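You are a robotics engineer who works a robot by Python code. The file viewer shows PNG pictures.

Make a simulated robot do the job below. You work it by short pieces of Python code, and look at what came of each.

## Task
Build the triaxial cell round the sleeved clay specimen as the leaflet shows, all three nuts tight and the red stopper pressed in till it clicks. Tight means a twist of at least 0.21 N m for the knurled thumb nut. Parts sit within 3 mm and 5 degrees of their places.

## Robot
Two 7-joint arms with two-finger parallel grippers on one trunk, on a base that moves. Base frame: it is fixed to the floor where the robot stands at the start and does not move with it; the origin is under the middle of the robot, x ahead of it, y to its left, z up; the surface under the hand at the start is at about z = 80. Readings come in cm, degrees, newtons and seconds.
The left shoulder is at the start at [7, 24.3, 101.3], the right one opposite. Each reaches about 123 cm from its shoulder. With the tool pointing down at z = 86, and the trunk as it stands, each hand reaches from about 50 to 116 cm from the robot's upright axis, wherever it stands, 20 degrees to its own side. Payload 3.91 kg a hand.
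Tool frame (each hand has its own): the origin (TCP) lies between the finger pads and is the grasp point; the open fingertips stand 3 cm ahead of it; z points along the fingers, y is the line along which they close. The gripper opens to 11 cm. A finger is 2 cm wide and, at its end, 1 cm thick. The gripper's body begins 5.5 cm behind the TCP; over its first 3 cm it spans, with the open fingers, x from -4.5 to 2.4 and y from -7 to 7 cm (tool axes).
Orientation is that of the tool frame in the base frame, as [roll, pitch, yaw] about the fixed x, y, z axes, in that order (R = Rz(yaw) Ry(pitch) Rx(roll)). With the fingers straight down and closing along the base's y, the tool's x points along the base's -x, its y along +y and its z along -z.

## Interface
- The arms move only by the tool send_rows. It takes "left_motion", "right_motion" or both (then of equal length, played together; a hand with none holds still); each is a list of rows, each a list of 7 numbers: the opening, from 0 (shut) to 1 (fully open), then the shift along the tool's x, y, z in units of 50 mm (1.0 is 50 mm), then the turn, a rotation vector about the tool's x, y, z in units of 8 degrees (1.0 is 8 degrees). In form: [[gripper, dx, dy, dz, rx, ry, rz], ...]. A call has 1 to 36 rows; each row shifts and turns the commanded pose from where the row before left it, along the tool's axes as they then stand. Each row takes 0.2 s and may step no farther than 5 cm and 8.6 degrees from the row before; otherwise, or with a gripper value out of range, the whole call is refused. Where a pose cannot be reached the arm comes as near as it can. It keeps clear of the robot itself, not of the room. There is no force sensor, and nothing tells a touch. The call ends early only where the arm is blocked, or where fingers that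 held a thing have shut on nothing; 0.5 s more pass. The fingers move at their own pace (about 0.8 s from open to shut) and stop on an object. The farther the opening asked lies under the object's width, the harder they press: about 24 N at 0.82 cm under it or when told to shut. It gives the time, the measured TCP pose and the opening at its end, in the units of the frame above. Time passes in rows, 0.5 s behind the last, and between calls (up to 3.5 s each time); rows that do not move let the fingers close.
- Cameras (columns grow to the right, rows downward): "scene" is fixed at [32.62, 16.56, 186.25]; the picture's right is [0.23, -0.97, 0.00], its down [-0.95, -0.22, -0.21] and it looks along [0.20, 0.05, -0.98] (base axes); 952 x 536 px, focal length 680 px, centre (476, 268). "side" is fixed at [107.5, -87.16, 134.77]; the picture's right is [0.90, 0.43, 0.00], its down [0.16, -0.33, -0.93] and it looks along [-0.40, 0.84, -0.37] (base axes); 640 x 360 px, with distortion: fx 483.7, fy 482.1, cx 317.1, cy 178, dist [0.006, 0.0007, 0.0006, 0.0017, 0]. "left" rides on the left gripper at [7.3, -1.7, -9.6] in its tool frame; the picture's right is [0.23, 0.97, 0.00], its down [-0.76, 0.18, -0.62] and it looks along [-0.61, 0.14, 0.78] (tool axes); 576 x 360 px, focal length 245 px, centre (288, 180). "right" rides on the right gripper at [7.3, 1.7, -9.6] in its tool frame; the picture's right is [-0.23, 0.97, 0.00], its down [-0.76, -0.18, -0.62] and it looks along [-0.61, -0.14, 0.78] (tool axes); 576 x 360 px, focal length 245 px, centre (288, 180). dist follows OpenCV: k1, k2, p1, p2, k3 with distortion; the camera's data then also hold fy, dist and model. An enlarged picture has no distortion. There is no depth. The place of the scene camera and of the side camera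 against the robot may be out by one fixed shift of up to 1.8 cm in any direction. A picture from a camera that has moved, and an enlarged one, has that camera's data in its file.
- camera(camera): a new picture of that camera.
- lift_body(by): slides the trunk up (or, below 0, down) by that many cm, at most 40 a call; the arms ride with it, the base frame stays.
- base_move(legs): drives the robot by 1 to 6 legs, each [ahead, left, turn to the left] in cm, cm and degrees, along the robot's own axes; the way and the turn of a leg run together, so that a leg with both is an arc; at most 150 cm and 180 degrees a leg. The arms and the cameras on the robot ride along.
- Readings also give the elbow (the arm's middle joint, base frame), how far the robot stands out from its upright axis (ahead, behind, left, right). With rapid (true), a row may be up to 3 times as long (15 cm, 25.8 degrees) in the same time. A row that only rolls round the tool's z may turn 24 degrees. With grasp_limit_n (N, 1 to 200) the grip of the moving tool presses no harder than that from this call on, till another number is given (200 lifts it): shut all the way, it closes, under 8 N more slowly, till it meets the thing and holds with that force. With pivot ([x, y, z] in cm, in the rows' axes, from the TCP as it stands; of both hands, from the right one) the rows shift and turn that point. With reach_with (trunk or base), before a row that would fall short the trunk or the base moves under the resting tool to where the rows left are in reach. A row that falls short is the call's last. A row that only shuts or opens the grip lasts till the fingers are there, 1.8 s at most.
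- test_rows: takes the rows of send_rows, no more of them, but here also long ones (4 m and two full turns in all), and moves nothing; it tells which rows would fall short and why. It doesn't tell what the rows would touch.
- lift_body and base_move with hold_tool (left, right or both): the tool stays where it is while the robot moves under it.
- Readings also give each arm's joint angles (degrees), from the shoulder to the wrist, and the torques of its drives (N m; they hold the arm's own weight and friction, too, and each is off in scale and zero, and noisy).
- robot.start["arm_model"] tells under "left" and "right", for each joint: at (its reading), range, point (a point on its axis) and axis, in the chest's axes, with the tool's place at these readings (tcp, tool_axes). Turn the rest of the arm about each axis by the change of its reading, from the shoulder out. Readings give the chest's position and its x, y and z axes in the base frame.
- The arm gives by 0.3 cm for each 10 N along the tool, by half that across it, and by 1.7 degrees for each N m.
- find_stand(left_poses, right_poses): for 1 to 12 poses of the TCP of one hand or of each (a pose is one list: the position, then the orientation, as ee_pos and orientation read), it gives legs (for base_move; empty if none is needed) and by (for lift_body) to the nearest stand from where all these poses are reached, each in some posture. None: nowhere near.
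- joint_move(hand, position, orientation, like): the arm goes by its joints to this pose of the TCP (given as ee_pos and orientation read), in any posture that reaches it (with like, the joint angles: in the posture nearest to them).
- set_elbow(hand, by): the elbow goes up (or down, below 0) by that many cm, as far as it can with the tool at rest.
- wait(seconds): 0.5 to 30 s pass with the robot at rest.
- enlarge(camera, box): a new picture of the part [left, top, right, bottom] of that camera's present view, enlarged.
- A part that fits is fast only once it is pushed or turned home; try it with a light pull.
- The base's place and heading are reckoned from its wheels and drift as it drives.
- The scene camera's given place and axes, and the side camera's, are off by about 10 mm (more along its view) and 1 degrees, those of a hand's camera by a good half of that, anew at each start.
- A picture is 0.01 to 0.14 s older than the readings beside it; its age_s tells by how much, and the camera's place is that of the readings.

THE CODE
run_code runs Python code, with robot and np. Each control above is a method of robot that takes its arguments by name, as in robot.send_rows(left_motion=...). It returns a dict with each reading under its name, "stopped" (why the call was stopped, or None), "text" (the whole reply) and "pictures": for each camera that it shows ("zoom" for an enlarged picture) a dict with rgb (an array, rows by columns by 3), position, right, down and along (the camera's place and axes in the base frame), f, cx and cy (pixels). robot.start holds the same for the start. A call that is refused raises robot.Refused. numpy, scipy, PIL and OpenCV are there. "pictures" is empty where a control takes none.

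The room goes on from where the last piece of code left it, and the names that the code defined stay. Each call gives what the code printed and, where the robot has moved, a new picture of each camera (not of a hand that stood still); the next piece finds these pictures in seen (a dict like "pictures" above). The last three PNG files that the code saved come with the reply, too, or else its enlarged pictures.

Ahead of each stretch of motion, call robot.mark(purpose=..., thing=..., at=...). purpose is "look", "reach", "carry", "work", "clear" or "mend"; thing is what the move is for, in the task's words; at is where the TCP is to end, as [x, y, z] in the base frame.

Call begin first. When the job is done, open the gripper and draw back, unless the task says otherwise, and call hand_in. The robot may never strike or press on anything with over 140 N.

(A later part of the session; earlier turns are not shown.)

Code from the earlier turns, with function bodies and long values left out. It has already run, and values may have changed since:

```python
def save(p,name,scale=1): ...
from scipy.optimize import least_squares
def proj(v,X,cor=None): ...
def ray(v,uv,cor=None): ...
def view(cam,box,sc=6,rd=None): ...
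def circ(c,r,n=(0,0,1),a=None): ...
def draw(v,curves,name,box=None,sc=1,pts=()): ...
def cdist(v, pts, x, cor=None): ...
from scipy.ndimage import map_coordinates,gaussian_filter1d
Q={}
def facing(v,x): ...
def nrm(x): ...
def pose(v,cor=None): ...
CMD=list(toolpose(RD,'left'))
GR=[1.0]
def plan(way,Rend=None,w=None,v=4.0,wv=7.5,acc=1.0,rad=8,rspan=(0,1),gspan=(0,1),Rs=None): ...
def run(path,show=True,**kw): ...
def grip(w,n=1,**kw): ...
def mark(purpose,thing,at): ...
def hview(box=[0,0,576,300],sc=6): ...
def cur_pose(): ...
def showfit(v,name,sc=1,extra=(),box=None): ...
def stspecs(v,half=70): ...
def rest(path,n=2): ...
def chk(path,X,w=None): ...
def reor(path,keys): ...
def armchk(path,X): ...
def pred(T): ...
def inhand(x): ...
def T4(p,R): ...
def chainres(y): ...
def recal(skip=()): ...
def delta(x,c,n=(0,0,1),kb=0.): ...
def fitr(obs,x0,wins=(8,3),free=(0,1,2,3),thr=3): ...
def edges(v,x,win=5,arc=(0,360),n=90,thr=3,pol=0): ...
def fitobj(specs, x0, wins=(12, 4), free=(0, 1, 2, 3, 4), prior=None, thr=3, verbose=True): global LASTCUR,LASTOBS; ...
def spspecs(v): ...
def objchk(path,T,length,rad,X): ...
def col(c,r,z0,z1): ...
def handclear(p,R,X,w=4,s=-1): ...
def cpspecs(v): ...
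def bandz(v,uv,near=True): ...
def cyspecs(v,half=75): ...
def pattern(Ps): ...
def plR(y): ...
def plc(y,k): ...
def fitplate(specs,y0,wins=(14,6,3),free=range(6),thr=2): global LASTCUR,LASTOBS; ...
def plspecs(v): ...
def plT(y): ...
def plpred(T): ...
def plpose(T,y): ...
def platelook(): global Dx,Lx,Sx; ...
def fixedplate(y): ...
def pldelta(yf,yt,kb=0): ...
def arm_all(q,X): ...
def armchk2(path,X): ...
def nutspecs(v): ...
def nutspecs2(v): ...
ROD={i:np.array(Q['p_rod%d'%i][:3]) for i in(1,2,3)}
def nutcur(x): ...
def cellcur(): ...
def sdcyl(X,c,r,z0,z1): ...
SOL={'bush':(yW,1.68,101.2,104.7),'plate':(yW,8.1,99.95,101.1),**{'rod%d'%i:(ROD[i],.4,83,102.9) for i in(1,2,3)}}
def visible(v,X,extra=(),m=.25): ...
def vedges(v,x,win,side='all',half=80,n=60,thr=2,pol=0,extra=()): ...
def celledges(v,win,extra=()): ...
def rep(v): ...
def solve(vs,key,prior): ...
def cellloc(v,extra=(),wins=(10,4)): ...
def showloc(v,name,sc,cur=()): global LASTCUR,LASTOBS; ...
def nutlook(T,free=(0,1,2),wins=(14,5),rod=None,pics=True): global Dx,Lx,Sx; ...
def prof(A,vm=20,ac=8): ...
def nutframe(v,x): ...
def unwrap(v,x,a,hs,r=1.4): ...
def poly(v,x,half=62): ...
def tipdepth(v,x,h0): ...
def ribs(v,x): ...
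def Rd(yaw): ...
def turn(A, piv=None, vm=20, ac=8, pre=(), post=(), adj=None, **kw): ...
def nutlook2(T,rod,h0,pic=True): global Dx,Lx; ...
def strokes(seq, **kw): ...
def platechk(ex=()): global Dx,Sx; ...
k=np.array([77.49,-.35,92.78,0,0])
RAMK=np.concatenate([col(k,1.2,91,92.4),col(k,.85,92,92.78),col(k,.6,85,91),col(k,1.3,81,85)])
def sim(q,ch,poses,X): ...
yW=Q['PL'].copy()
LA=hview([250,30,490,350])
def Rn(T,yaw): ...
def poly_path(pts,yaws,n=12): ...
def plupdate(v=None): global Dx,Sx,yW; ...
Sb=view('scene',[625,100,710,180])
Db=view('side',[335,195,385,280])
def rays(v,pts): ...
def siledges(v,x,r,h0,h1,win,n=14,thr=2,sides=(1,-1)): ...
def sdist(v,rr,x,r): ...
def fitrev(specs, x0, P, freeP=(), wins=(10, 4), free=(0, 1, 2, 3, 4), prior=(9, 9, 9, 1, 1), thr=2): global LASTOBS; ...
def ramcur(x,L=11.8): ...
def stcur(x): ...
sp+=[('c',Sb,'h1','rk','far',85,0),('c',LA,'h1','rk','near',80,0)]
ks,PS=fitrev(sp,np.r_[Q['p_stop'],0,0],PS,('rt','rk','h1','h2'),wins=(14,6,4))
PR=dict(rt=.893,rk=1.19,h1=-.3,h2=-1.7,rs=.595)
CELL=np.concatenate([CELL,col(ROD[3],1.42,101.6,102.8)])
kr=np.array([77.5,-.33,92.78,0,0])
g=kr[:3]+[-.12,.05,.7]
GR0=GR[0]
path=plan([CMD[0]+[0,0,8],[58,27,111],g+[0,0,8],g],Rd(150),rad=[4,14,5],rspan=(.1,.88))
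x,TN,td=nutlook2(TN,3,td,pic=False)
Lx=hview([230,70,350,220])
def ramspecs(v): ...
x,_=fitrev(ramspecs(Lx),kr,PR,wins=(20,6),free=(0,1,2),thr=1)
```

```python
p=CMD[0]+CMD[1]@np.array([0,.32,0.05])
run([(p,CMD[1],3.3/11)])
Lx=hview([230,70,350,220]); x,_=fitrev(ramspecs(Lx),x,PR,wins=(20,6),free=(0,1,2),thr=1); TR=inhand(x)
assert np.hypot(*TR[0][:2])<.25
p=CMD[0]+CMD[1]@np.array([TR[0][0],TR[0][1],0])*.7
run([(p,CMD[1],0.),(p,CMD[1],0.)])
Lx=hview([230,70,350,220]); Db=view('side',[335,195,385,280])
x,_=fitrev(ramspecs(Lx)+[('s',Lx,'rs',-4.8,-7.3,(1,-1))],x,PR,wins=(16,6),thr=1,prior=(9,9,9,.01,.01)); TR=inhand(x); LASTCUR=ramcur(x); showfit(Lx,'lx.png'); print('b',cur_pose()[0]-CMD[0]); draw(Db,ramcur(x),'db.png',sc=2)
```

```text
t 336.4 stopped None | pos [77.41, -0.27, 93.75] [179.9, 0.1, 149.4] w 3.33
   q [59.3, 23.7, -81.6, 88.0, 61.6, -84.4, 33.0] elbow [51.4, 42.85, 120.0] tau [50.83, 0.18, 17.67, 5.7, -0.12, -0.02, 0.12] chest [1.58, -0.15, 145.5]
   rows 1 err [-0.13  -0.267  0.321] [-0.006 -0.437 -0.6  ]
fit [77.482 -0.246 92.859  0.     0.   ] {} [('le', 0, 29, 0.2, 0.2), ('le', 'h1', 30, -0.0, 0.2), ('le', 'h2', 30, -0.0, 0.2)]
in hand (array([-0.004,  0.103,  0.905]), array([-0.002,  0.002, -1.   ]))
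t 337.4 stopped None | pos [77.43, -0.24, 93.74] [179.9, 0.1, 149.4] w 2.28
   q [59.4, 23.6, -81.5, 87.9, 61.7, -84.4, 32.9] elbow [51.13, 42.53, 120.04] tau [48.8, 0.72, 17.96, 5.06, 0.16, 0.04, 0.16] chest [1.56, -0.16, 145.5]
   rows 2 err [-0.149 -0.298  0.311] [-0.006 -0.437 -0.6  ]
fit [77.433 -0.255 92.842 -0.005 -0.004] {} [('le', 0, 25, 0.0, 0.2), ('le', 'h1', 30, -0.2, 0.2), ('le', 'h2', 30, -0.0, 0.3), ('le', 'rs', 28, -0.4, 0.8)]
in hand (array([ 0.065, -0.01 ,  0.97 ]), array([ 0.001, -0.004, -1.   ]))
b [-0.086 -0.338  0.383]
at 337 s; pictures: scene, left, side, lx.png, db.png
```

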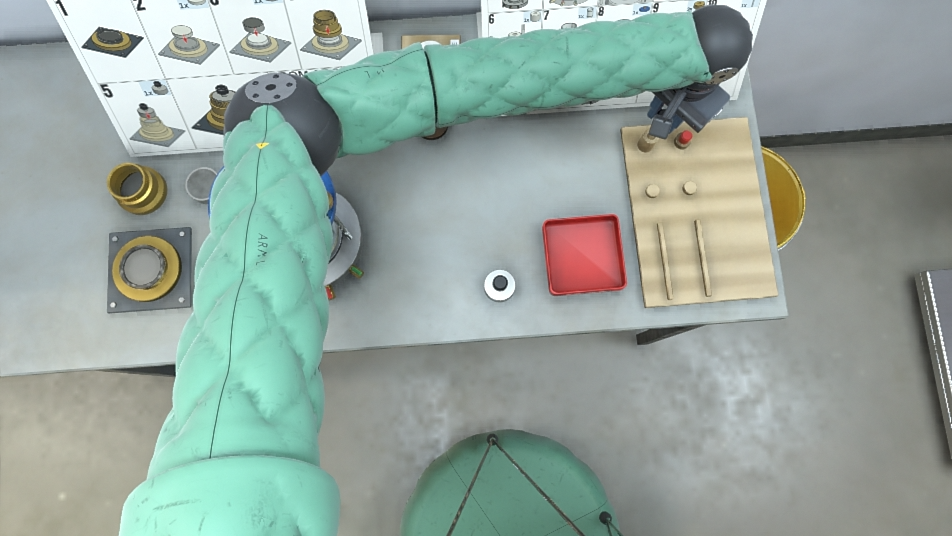

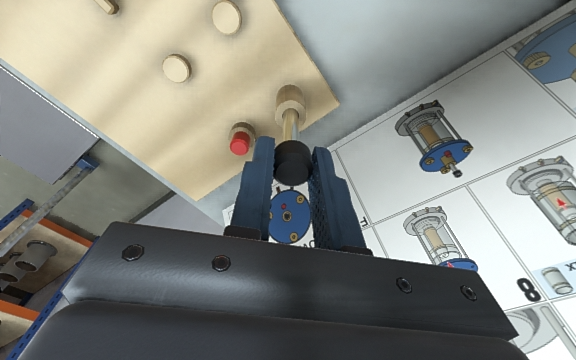

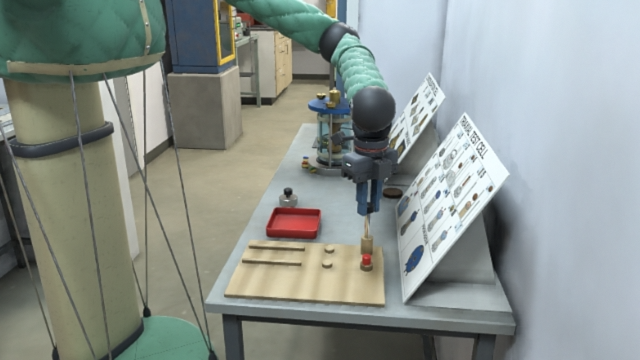

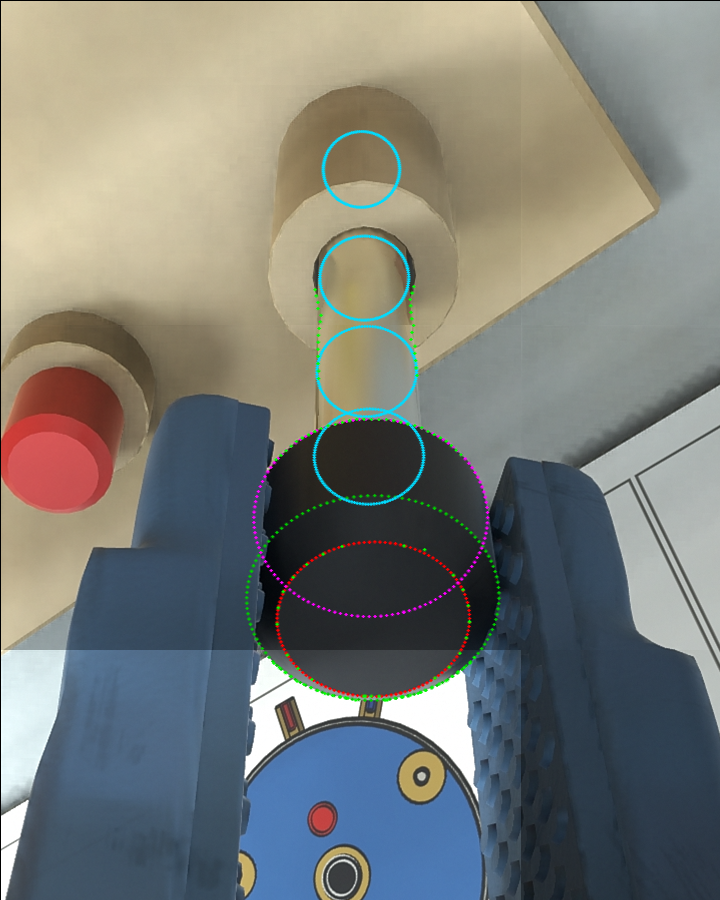

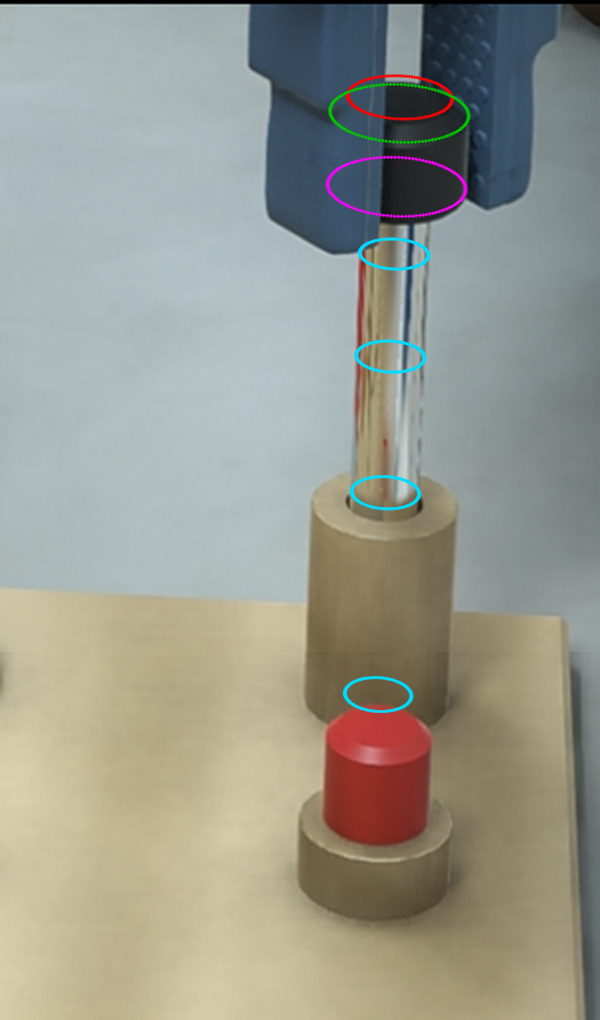

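```python
bush=plc(yW,'bush')[:3]
R=Rn(TR,205); p=bush+[-.12,.1,11.8+.7]-R@TR[0]
path=plan([CMD[0]+[0,0,19],[61,27,122],p+[0,0,5],p],R,acc=.5,rad=[11,12,3.5],rspan=(.1,.88))
print(p,armchk2(path,CELL),len(path),objchk(path[:-4],TR,11.2,.6,CELL))
assert armchk2(path,CELL)[0]>4
mark('carry','ram',p-[0,0,7.6])
run(rest(path,2))
Lx=hview([170,20,410,220]); Dx=view('side',[300,40,370,130]); Sx=view('scene',[190,125,350,280])
x,_=fitrev(ramspecs(Lx)+[('s',Lx,'rs',-4.8,-10.5,(1,-1))],pred(TR),PR,wins=(16,6),thr=1,prior=(9,9,9,.01,.01)); TR=inhand(x)
cellloc(Lx,[(x,.65,x[2]-11.8,x[2]),(x,1.25,x[2]-1.7,x[2])]); x=pred(TR); print(x,'b',cur_pose()[0]-CMD[0])
showloc(Lx,'lx.png',.75,ramcur(x)); draw(Dx,ramcur(x),'dx.png',sc=2); draw(Sx,ramcur(x)+cellcur(),'sx.png')
```

```text
[ 48.764  48.353 118.311] (np.float64(9.3), array([ 53.,  94., -64., 134.,  84., -80.,  66.]), array([ 10.,  78., 146.])) 28 4.55
t 344.2 stopped None | pos [48.98, 48.19, 118.26] [-179.7, 0.0, -155.4] w 2.28
   q [52.0, 92.2, -63.3, 133.7, 82.8, -80.4, 67.1] elbow [9.07, 78.61, 146.06] tau [18.94, 23.55, 17.98, -0.12, 0.12, 0.18, 0.13] chest [1.14, 0.44, 145.71]
   rows 30 err [ 0.216 -0.163 -0.051] [-0.059 -0.327 -0.4  ]
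fit [ 48.84   48.185 117.38   -0.003   0.002] {} [('le', 0, 29, 0.1, 0.2), ('le', 'h1', 30, -0.2, 0.3), ('le', 'h2', 30, -0.2, 0.2), ('le', 'rs', 28, 0.3, 0.4)]
in hand (array([ 0.068, -0.009,  0.965]), array([ 0.002, -0.002, -1.   ]))
loc [ 0.06  -0.074  0.022 -0.005 -0.038  0.025] [('Pvent', 24, 0.6, 0.7), ('Pbush', 16, -0.0, 0.4), ('rod2', 16, 0.1, 1.2), ('rod3', 14, 0.3, 0.3), ('Primo', 22, -0.4, 0.4)]
[ 48.9    48.111 117.402  -0.004   0.002] b [ 0.191 -0.201  0.055]
at 344 s; pictures: scene, right, left, side, lx.png, dx.png, sx.png
```

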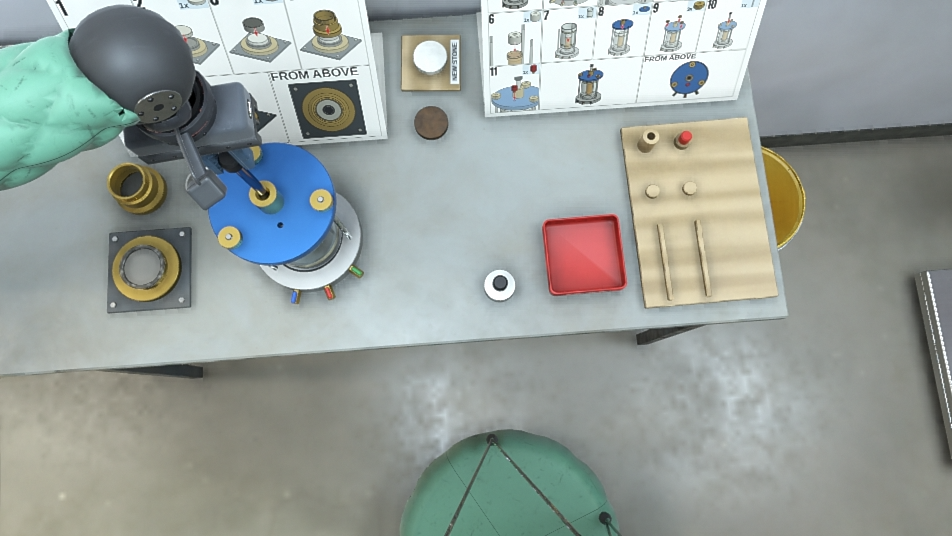

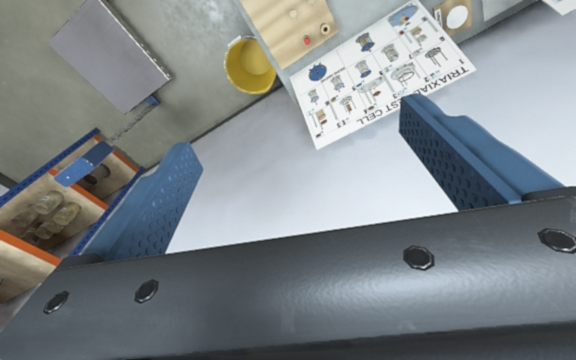

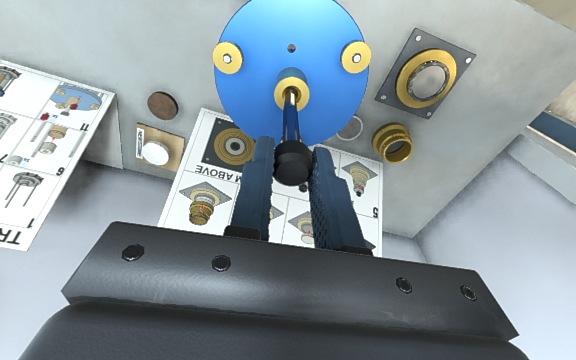

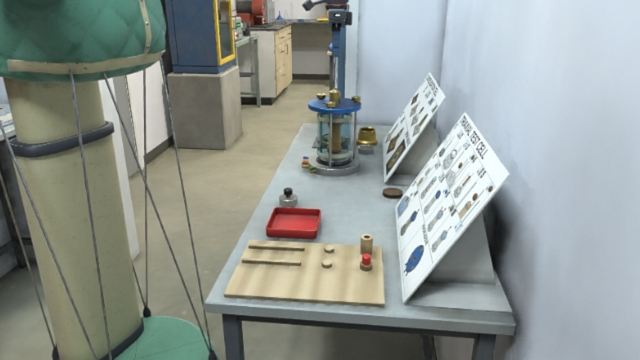

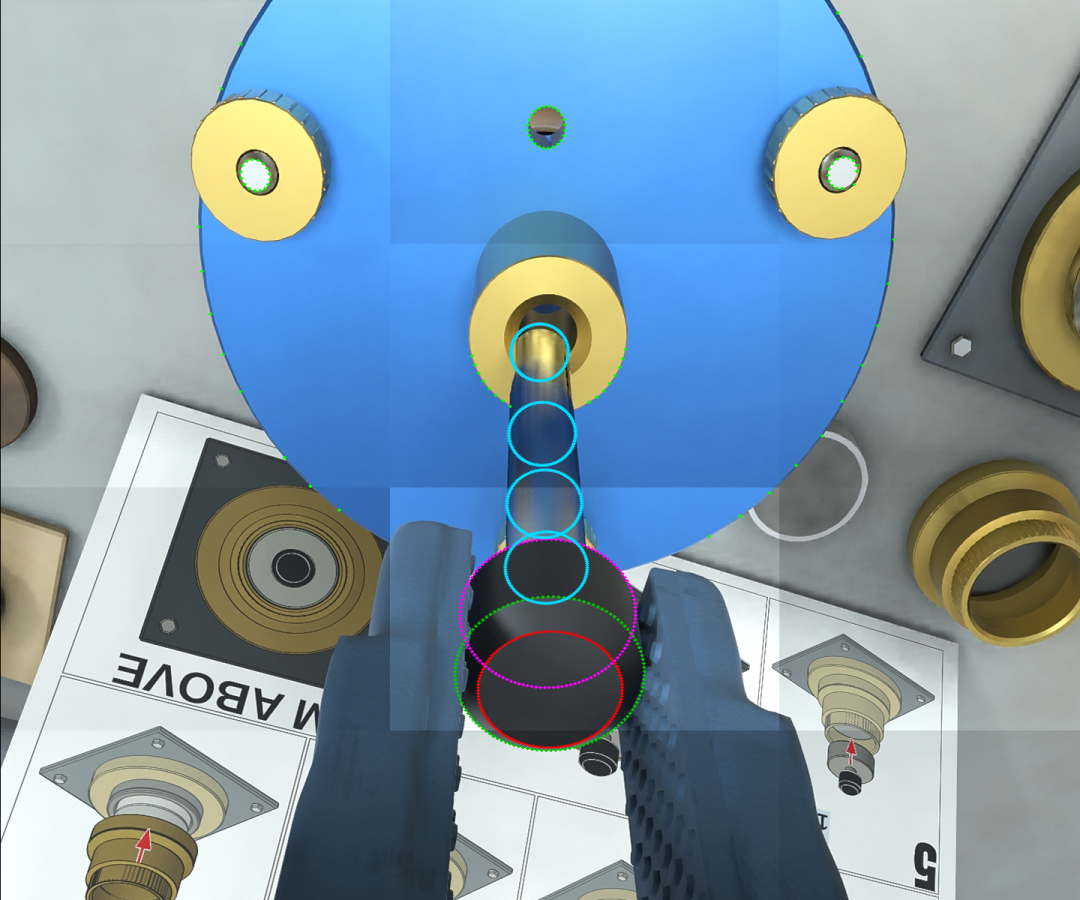

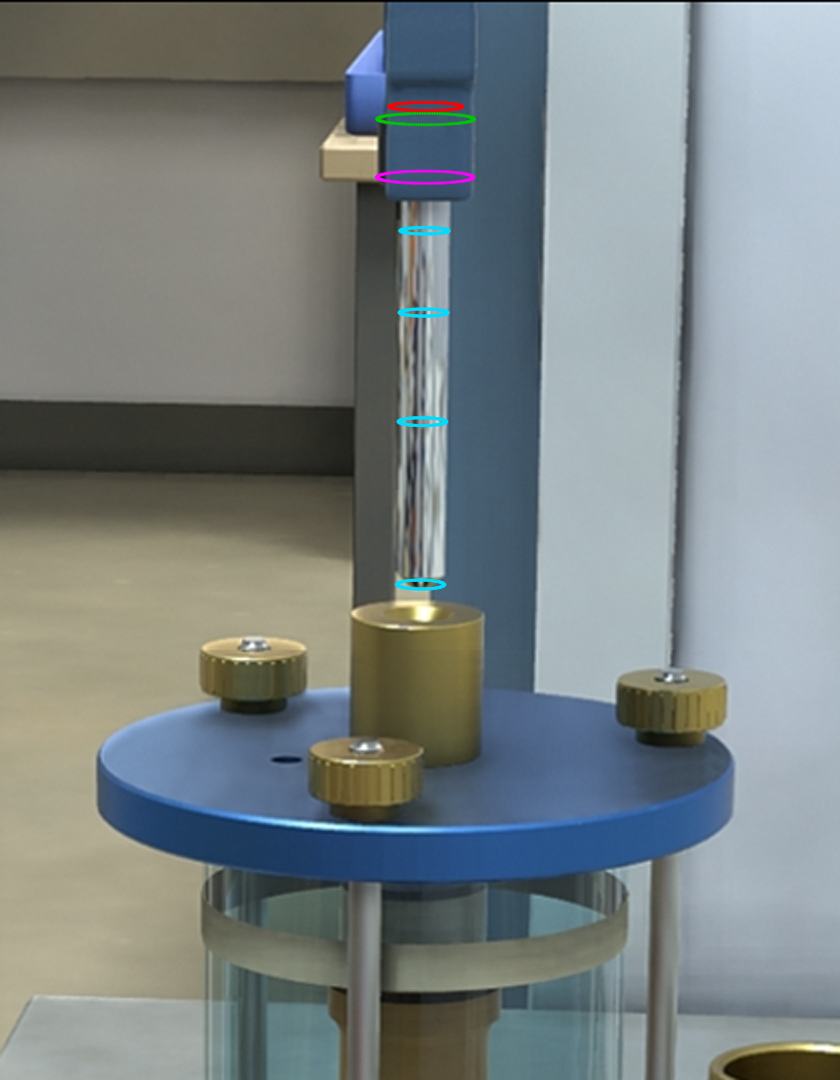

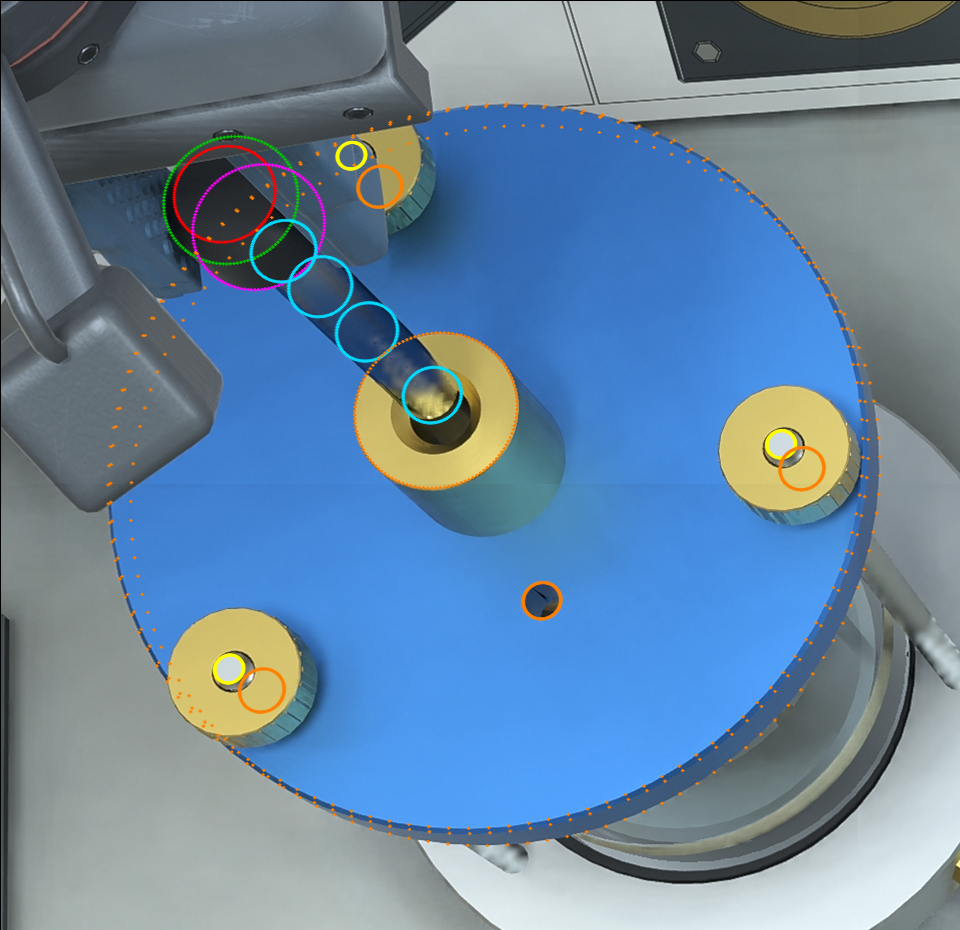

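```python
def ramlook(T,pics=True):
    global Lx,Dx
    Lx=hview([170,20,410,220]); x=pred(T); top=x[2]-104.9
    sp=ramspecs(Lx)+([('s',Lx,'rs',-4.8,-top,(1,-1))] if top>6 else [])
    x,_=fitrev(sp,x,PR,wins=(16,6),thr=1,prior=(9,9,9,.005,.005)); T=inhand(x)
    cellloc(Lx,[(x,.65,x[2]-11.8,x[2]),(x,1.25,x[2]-1.7,x[2])]); x=pred(T); print('ram',x,'tip z',x[2]-11.8,'b',cur_pose()[0]-CMD[0])
    if pics: Dx=view('side',[300,60,370,130]); showloc(Lx,'lx.png',.7,ramcur(x)); draw(Dx,ramcur(x),'dx.png',sc=2.4)
    return x,T
p,R=delta(x,np.r_[bush[:2],x[2]])
print(p-CMD[0])
run([(p+[0,0,-dz],R,0.) for dz in(.15,.45,.85,1.35,1.95,2.6)])
x,TR=ramlook(TR,False)
assert abs(x[2]-(117.4-2.6))<.25
p=CMD[0]+np.r_[(bush[:2]-x[:2])*.7,0]; d=x[2]-11.8-98.15
run([(p+[0,0,-d*u],CMD[1],0.) for u in(.12,.29,.48,.66,.81,.92,1)])
x,TR=ramlook(TR)
```

```text
[-0.07   0.1    0.001]
t 346.0 stopped None | pos [48.77, 48.34, 115.91] [-179.9, 0.1, -155.4] w 2.28
   q [50.0, 91.8, -64.7, 133.3, 80.2, -78.3, 67.5] elbow [9.37, 78.27, 145.75] tau [20.22, 25.86, 17.97, 0.42, 0.18, 0.1, 0.17] chest [1.15, 0.44, 145.71]
   rows 6 err [ 0.077 -0.113  0.198] [ 0.044 -0.56  -0.401]
fit [ 48.738  48.35  114.882  -0.006  -0.002] {} [('le', 0, 29, 0.2, 0.3), ('le', 'h1', 28, -0.1, 0.3), ('le', 'h2', 30, -0.2, 0.2), ('le', 'rs', 27, 0.0, 0.7)]
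in hand (array([ 0.068, -0.008,  0.968]), array([ 0.005, -0.001, -1.   ]))
loc [-0.015 -0.118 -0.03  -0.069 -0.011  0.085] [('Pvent', 24, 0.6, 0.6), ('Pbush', 16, -0.1, 0.2), ('rod2', 16, -0.0, 1.5), ('rod3', 14, 0.2, 0.3), ('Primo', 23, -0.2, 0.5)]
ram [ 48.724  48.231 114.852  -0.006  -0.001] tip z 103.05199530462446 b [ 0.086 -0.186  0.107]
t 347.6 stopped None | pos [48.94, 48.37, 110.8] [180.0, -0.3, -155.4] w 2.28
   q [46.5, 89.8, -67.1, 131.4, 75.8, -74.6, 68.0] elbow [10.99, 78.65, 144.46] tau [21.08, 27.32, 17.88, 1.19, -0.22, 0.06, 0.12] chest [1.14, 0.43, 145.71]
   rows 7 err [ 0.175 -0.071 -0.01 ] [-0.033 -0.155 -0.401]
fit [ 48.893  48.31  109.828   0.001  -0.001] {} [('le', 0, 30, 0.2, 0.2), ('le', 'h1', 27, -0.3, 3.7), ('le', 'h2', 30, -0.1, 0.2)]
in hand (array([ 0.062, -0.007,  0.976]), array([ 0.003, -0.001, -1.   ]))
loc [-0.054 -0.085  0.013  0.026 -0.015  0.056] [('Pvent', 23, 0.7, 0.7), ('Pbush', 4, 0.7, 0.7), ('rod2', 16, 0.1, 2.0), ('rod3', 16, 0.2, 0.2), ('Primo', 20, -0.7, 0.7)]
ram [ 48.839  48.225 109.841   0.     -0.001] tip z 98.04142041653903 b [ 0.131 -0.183  0.007]
at 348 s; pictures: scene, left, side, lx.png, dx.png
```

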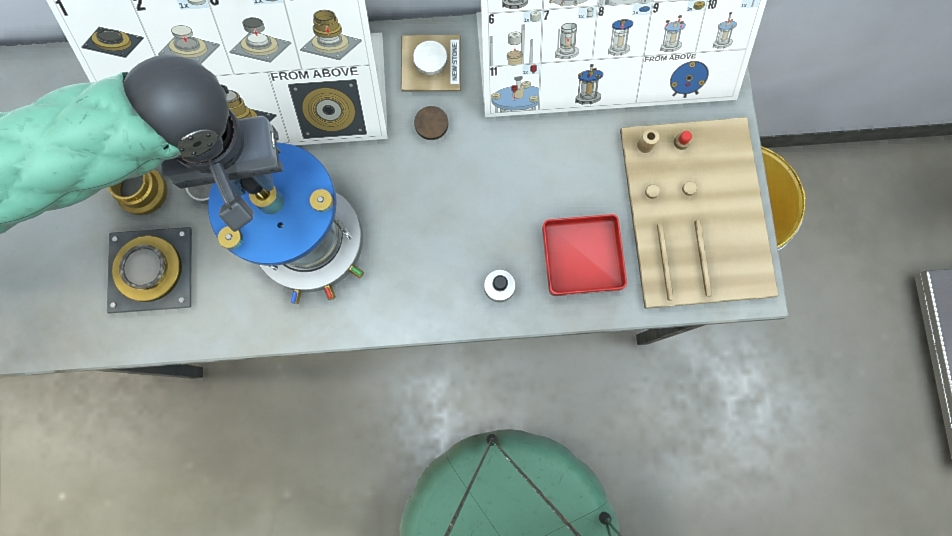

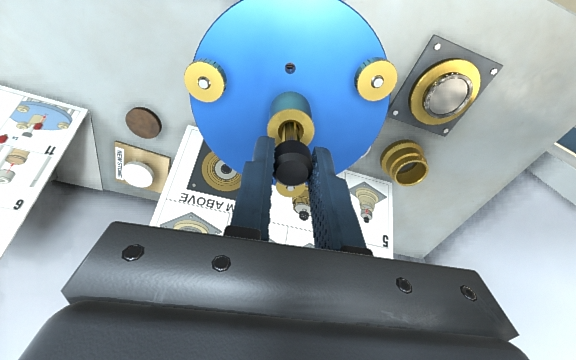

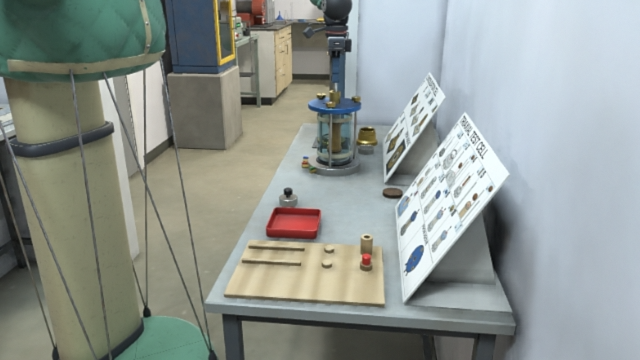

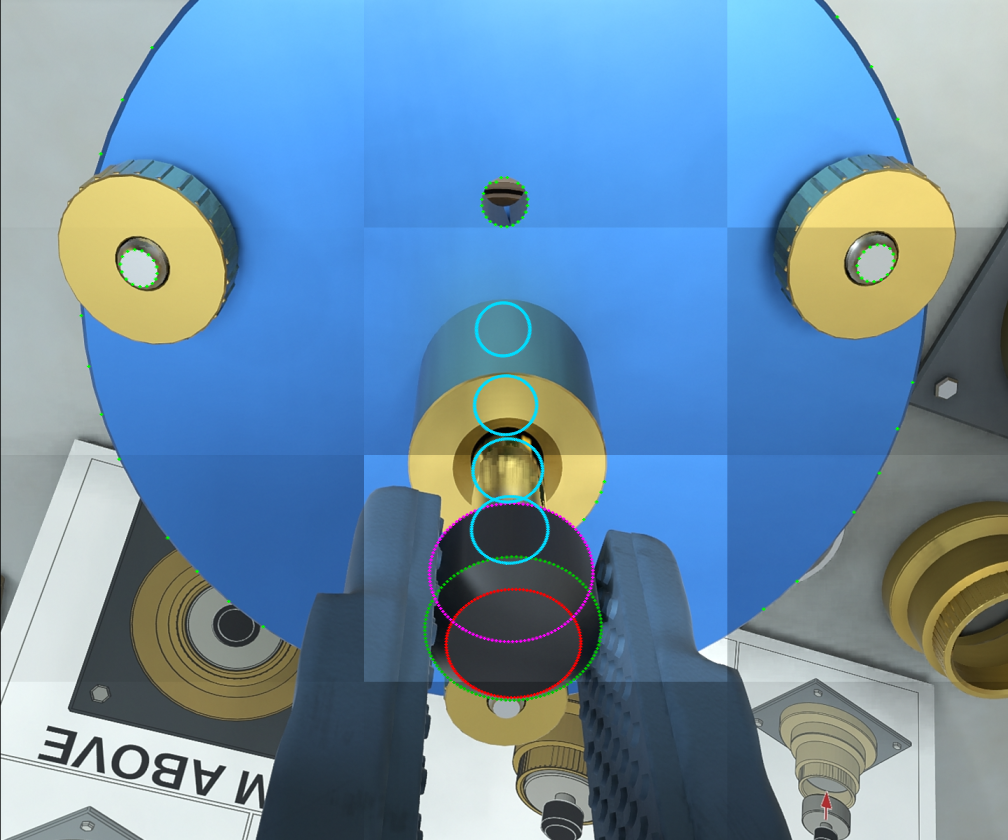

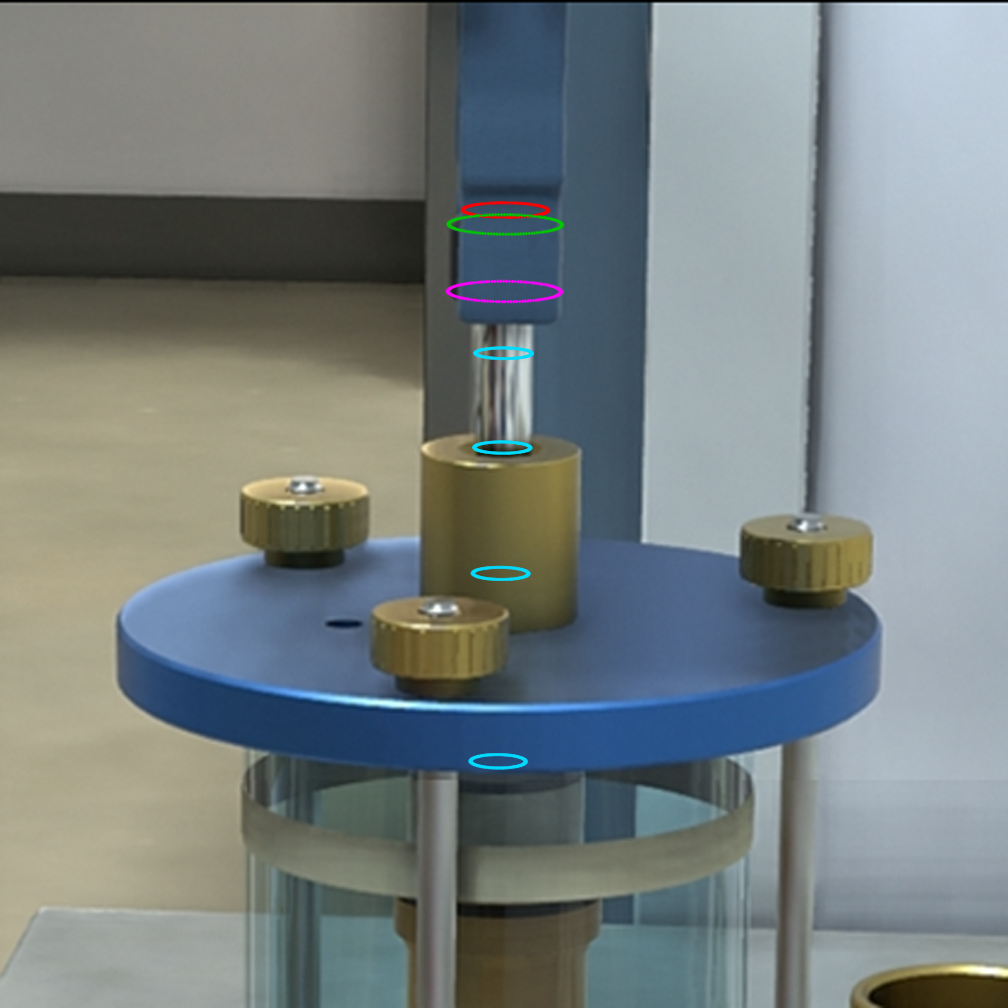

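```python
p=CMD[0].copy()
run([(p+[0,0,-dz],CMD[1],0.) for dz in(.17,.32,.45)])
x,TR=ramlook(TR,False); print(Q['cap'],Q['capr']); save(Lx,'lx.png',.4)
```

```text
t 348.5 stopped None | pos [48.9, 48.35, 110.75] [179.9, -0.1, -155.4] w 2.28
   q [46.4, 89.8, -67.1, 131.3, 75.5, -74.5, 68.1] elbow [10.99, 78.65, 144.46] tau [16.13, 24.2, 13.29, 0.31, -0.15, 0.03, 0.25] chest [1.12, 0.23, 145.59]
   rows 3 err [ 0.135 -0.091  0.39 ] [ 0.142 -0.294 -0.402]
fit [ 48.86   48.325 109.782  -0.002  -0.003] {} [('le', 0, 29, 0.1, 0.2), ('le', 'h1', 27, -0.2, 3.5), ('le', 'h2', 30, -0.2, 0.2)]
in hand (array([ 0.06 , -0.006,  0.98 ]), array([ 0.003, -0.001, -1.   ]))
loc [-0.054 -0.115  0.009  0.009  0.009 -0.006] [('Pvent', 24, 0.3, 0.7), ('Pbush', 4, 0.5, 0.5), ('rod2', 16, -0.0, 2.0), ('rod3', 16, 0.2, 0.2), ('Primo', 21, -0.8, 0.8)]
ram [ 48.806  48.21  109.792  -0.002  -0.003] tip z 97.99163234126185 b [ 0.092 -0.201  0.411]
[ 81.019 -10.469  83.803] [0.643]
at 349 s; pictures: scene, side, lx.png
```

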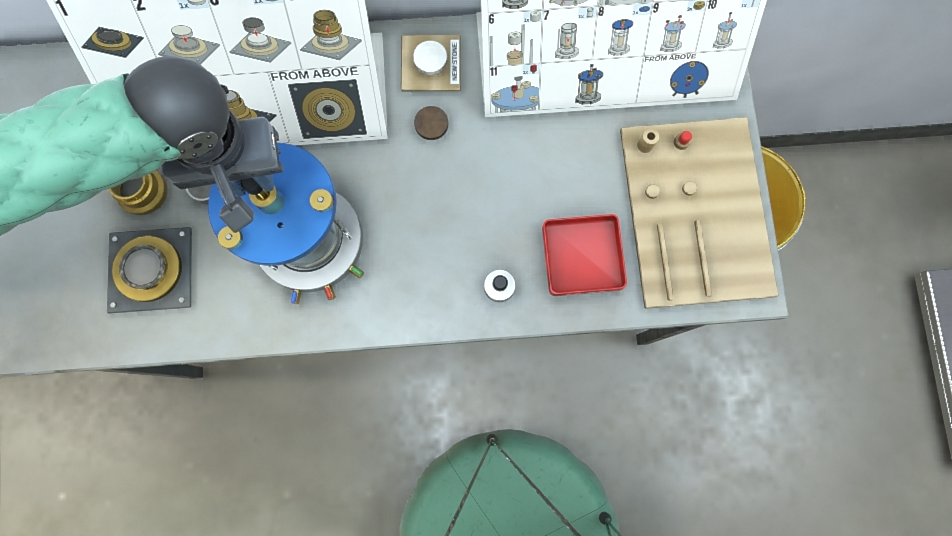

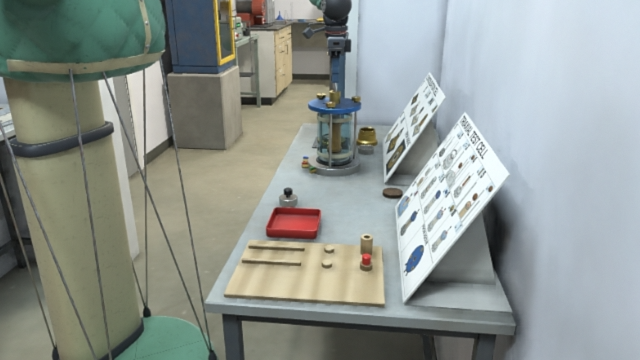

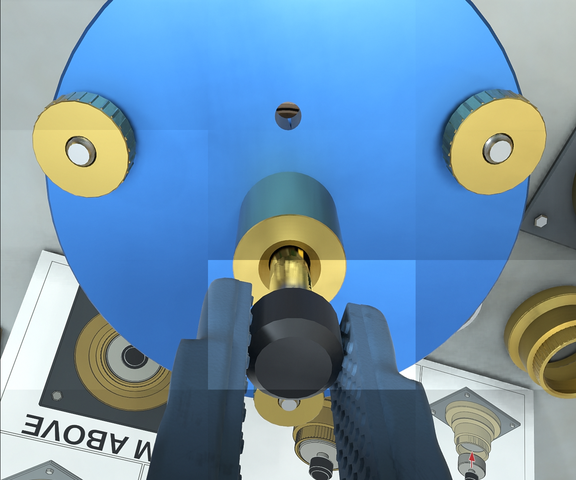

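```python
vs={n:v for n,v in globals().items() if isinstance(v,dict) and 'rgb' in v and 'cam' in v}
best=[]
for n,v in vs.items():
    try:
        for tag,c in(('board',Q['cap']),('cell',np.array([48.82,48.26,98.02]))):
            uv=proj(v,c); d=np.linalg.norm(pose(v)[0]-c); H_,W_=v['rgb'].shape[:2]
            if 0<uv[0]<W_ and 0<uv[1]<H_: best.append((round(v['f']/d),n,tag,v['rd']['time_s']))
    except Exception as e: pass
print(sorted(best,reverse=True))
a=view('scene',[488,58,545,116]); save(a,'lf1.png',3)
a=view('scene',[570,58,612,108]); save(a,'lf2.png',3.5)
```

```text
[(124, 'Lh', 'cell', 70.5), (123, 'Lg', 'cell', 70.0), (109, 'Ll', 'cell', 90.4), (109, 'Lk', 'cell', 89.5), (108, 'Lf', 'cell', 67.6), (106, 'Lu', 'cell', 130.7), (106, 'La', 'cell', 45.4), (104, 'Lo', 'cell', 109.5), (103, 'Ln', 'board', 99.2), (103, 'Lm', 'board', 97.7), (99, 'Lt', 'cell', 127.9), (81, 'Li', 'board', 77.7), (74, 'Ld', 'board', 57.7), (73, 'Le', 'board', 59.5), (61, 'Lx', 'cell', 348.5), (56, 'L4', 'cell', 23.0), (55, 'Lp', 'cell', 213.7), (53, 'L1n', 'board', 11.4), (53, 'L1', 'board', 11.4), (50, 'L8', 'board', 36.0), (50, 'L3c', 'board', 16.5), (50, 'L3b', 'board', 15.5), (50, 'L3', 'board', 15.5), (46, 'Ls', 'cell', 124.4), (43, 'Sx', 'cell', 344.2), (43, 'Su', 'cell', 130.7), (43, 'St2', 'cell', 129.8), (43, 'Sp', 'cell', 110.3), (43, 'So', 'cell', 107.0), (43, 'Sl', 'cell', 90.4), (43, 'Sk', 'cell', 89.5), (43, 'Sg2', 'cell', 70.0), (43, 'Sf', 'cell', 67.6), (43, 'Sc', 'cell', 49.4), (43, 'Sa', 'cell', 45.4), (43, 'S_base', 'cell', 0.0), (43, 'S_all', 'cell', 0.0), (43, 'S5', 'cell', 26.3), (43, 'S4', 'cell', 23.0), (39, 'Lq', 'board', 116.2), (35, 'St', 'board', 70.5), (35, 'Sr', 'board', 0.0), (35, 'S_tray', 'board', 0.0), (35, 'S_all', 'board', 0.0), (35, 'S8', 'board',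 36.0), (34, 'R_tray', 'board', 0.0), (30, 'Dt', 'board', 70.5), (30, 'Dm', 'board', 97.7), (30, 'Dj', 'board', 80.7), (30, 'Di', 'board', 77.7), (30, 'De', 'board', 59.5), (30, 'Dd', 'board', 57.7), (30, 'Db', 'board', 337.4), (30, 'D_tray', 'board', 0.0), (30, 'D_all', 'board', 0.0), (30, 'D8', 'board', 36.0), (30, 'D1', 'board', 11.4), (19, 'Rt', 'board', 28.8), (19, 'R1', 'board', 5.8), (19, 'Dx', 'cell', 347.6), (19, 'Du', 'cell', 130.7), (19, 'Dt2', 'cell', 129.8), (19, 'Ds', 'cell', 124.4), (19, 'Dp', 'cell', 110.3), (19, 'Do', 'cell', 109.5), (19, 'Dk', 'cell', 89.5), (19, 'Dg2', 'cell', 70.0), (19, 'Dg', 'cell', 0.0), (19, 'Df', 'cell', 67.6), (19, 'Da', 'cell', 45.4), (19, 'D_base', 'cell', 0.0), (19, 'D_all', 'cell', 0.0), (19, 'D4', 'cell', 23.0), (17, 'R0', 'board', 0.0), (17, 'Ls', 'board', 124.4)]
at 349 s; pictures: lf1.png, lf2.png
```

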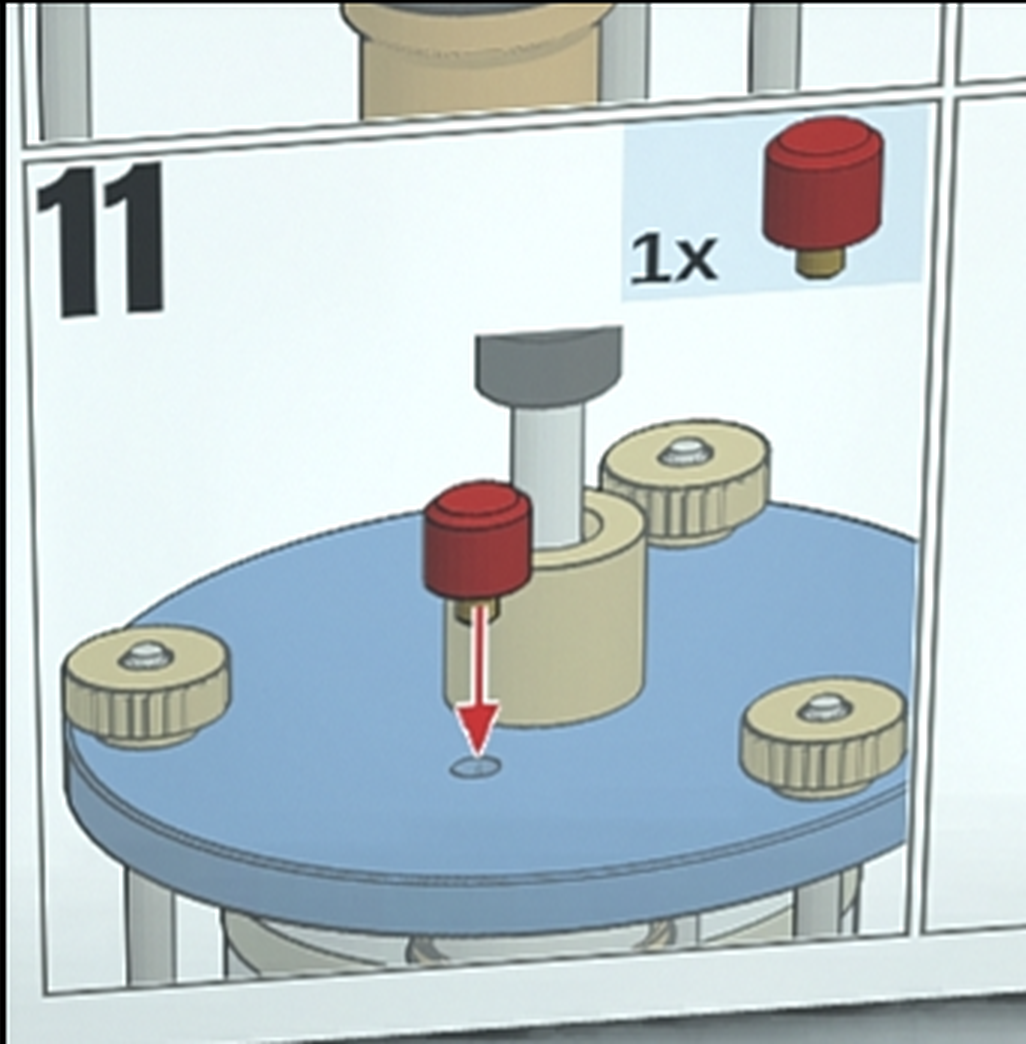

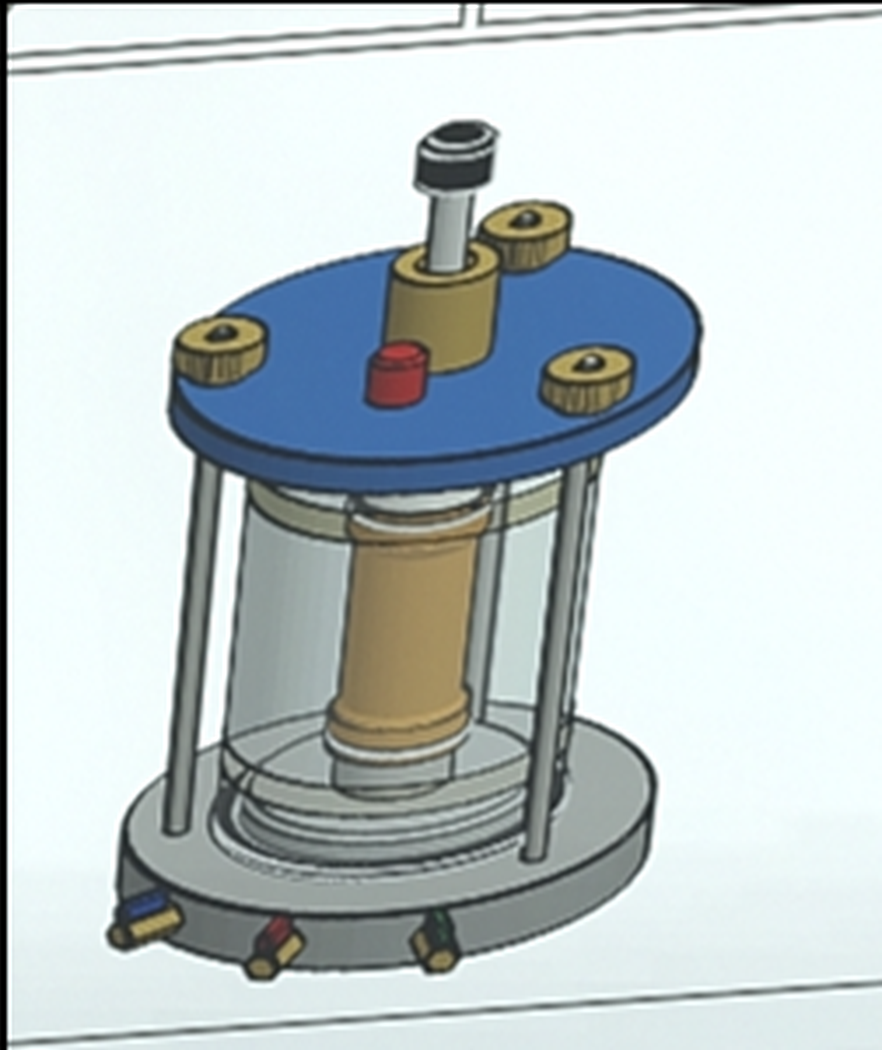

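```python
p=CMD[0]+[0,0,.38]
mark('clear','ram',p+[0,0,4])
run([(p,CMD[1],0.),(p,CMD[1],4.0/11)])
x,_=ramlook(TR,False); ramF=x.copy()
Dx=view('side',[305,25,370,100]); pp,RR=cur_pose()
cur=[pp+np.array([[xx,yy,zz] for xx in np.arange(-4.5,2.41,.15) for yy in(1.8,-1.8)])@RR.T for zz in(-5.5,-6.3)]
draw(Dx,cur,'dx.png',sc=2.4)
```

```text
t 349.2 stopped None | pos [48.97, 48.36, 110.77] [179.9, -0.2, -155.4] w 3.95
   q [46.4, 89.8, -67.0, 131.4, 75.6, -74.7, 68.1] elbow [10.99, 78.65, 144.46] tau [19.49, 26.25, 16.32, 2.29, -0.13, 0.18, 0.24] chest [1.11, 0.43, 145.62]
   rows 2 err [ 0.205 -0.081  0.03 ] [ 0.1   -0.204 -0.402]
fit [ 48.889  48.303 109.79   -0.      0.   ] {} [('le', 0, 30, 0.1, 0.2), ('le', 'h1', 28, -1.8, 2.3), ('le', 'h2', 30, -0.1, 0.2)]
in hand (array([0.094, 0.013, 0.955]), array([ 0.002,  0.   , -1.   ]))
loc [-0.049 -0.07   0.049 -0.003 -0.005  0.012] [('Pvent', 23, 0.4, 0.6), ('Pbush', 11, 0.0, 0.3), ('rod2', 16, 0.1, 1.9), ('rod3', 16, 0.2, 0.2), ('Primo', 20, -0.6, 0.7)]
ram [ 48.84   48.234 109.839  -0.      0.   ] tip z 98.03895009175706 b [ 0.168 -0.178  0.053]
at 349 s; pictures: scene, left, side, dx.png
```

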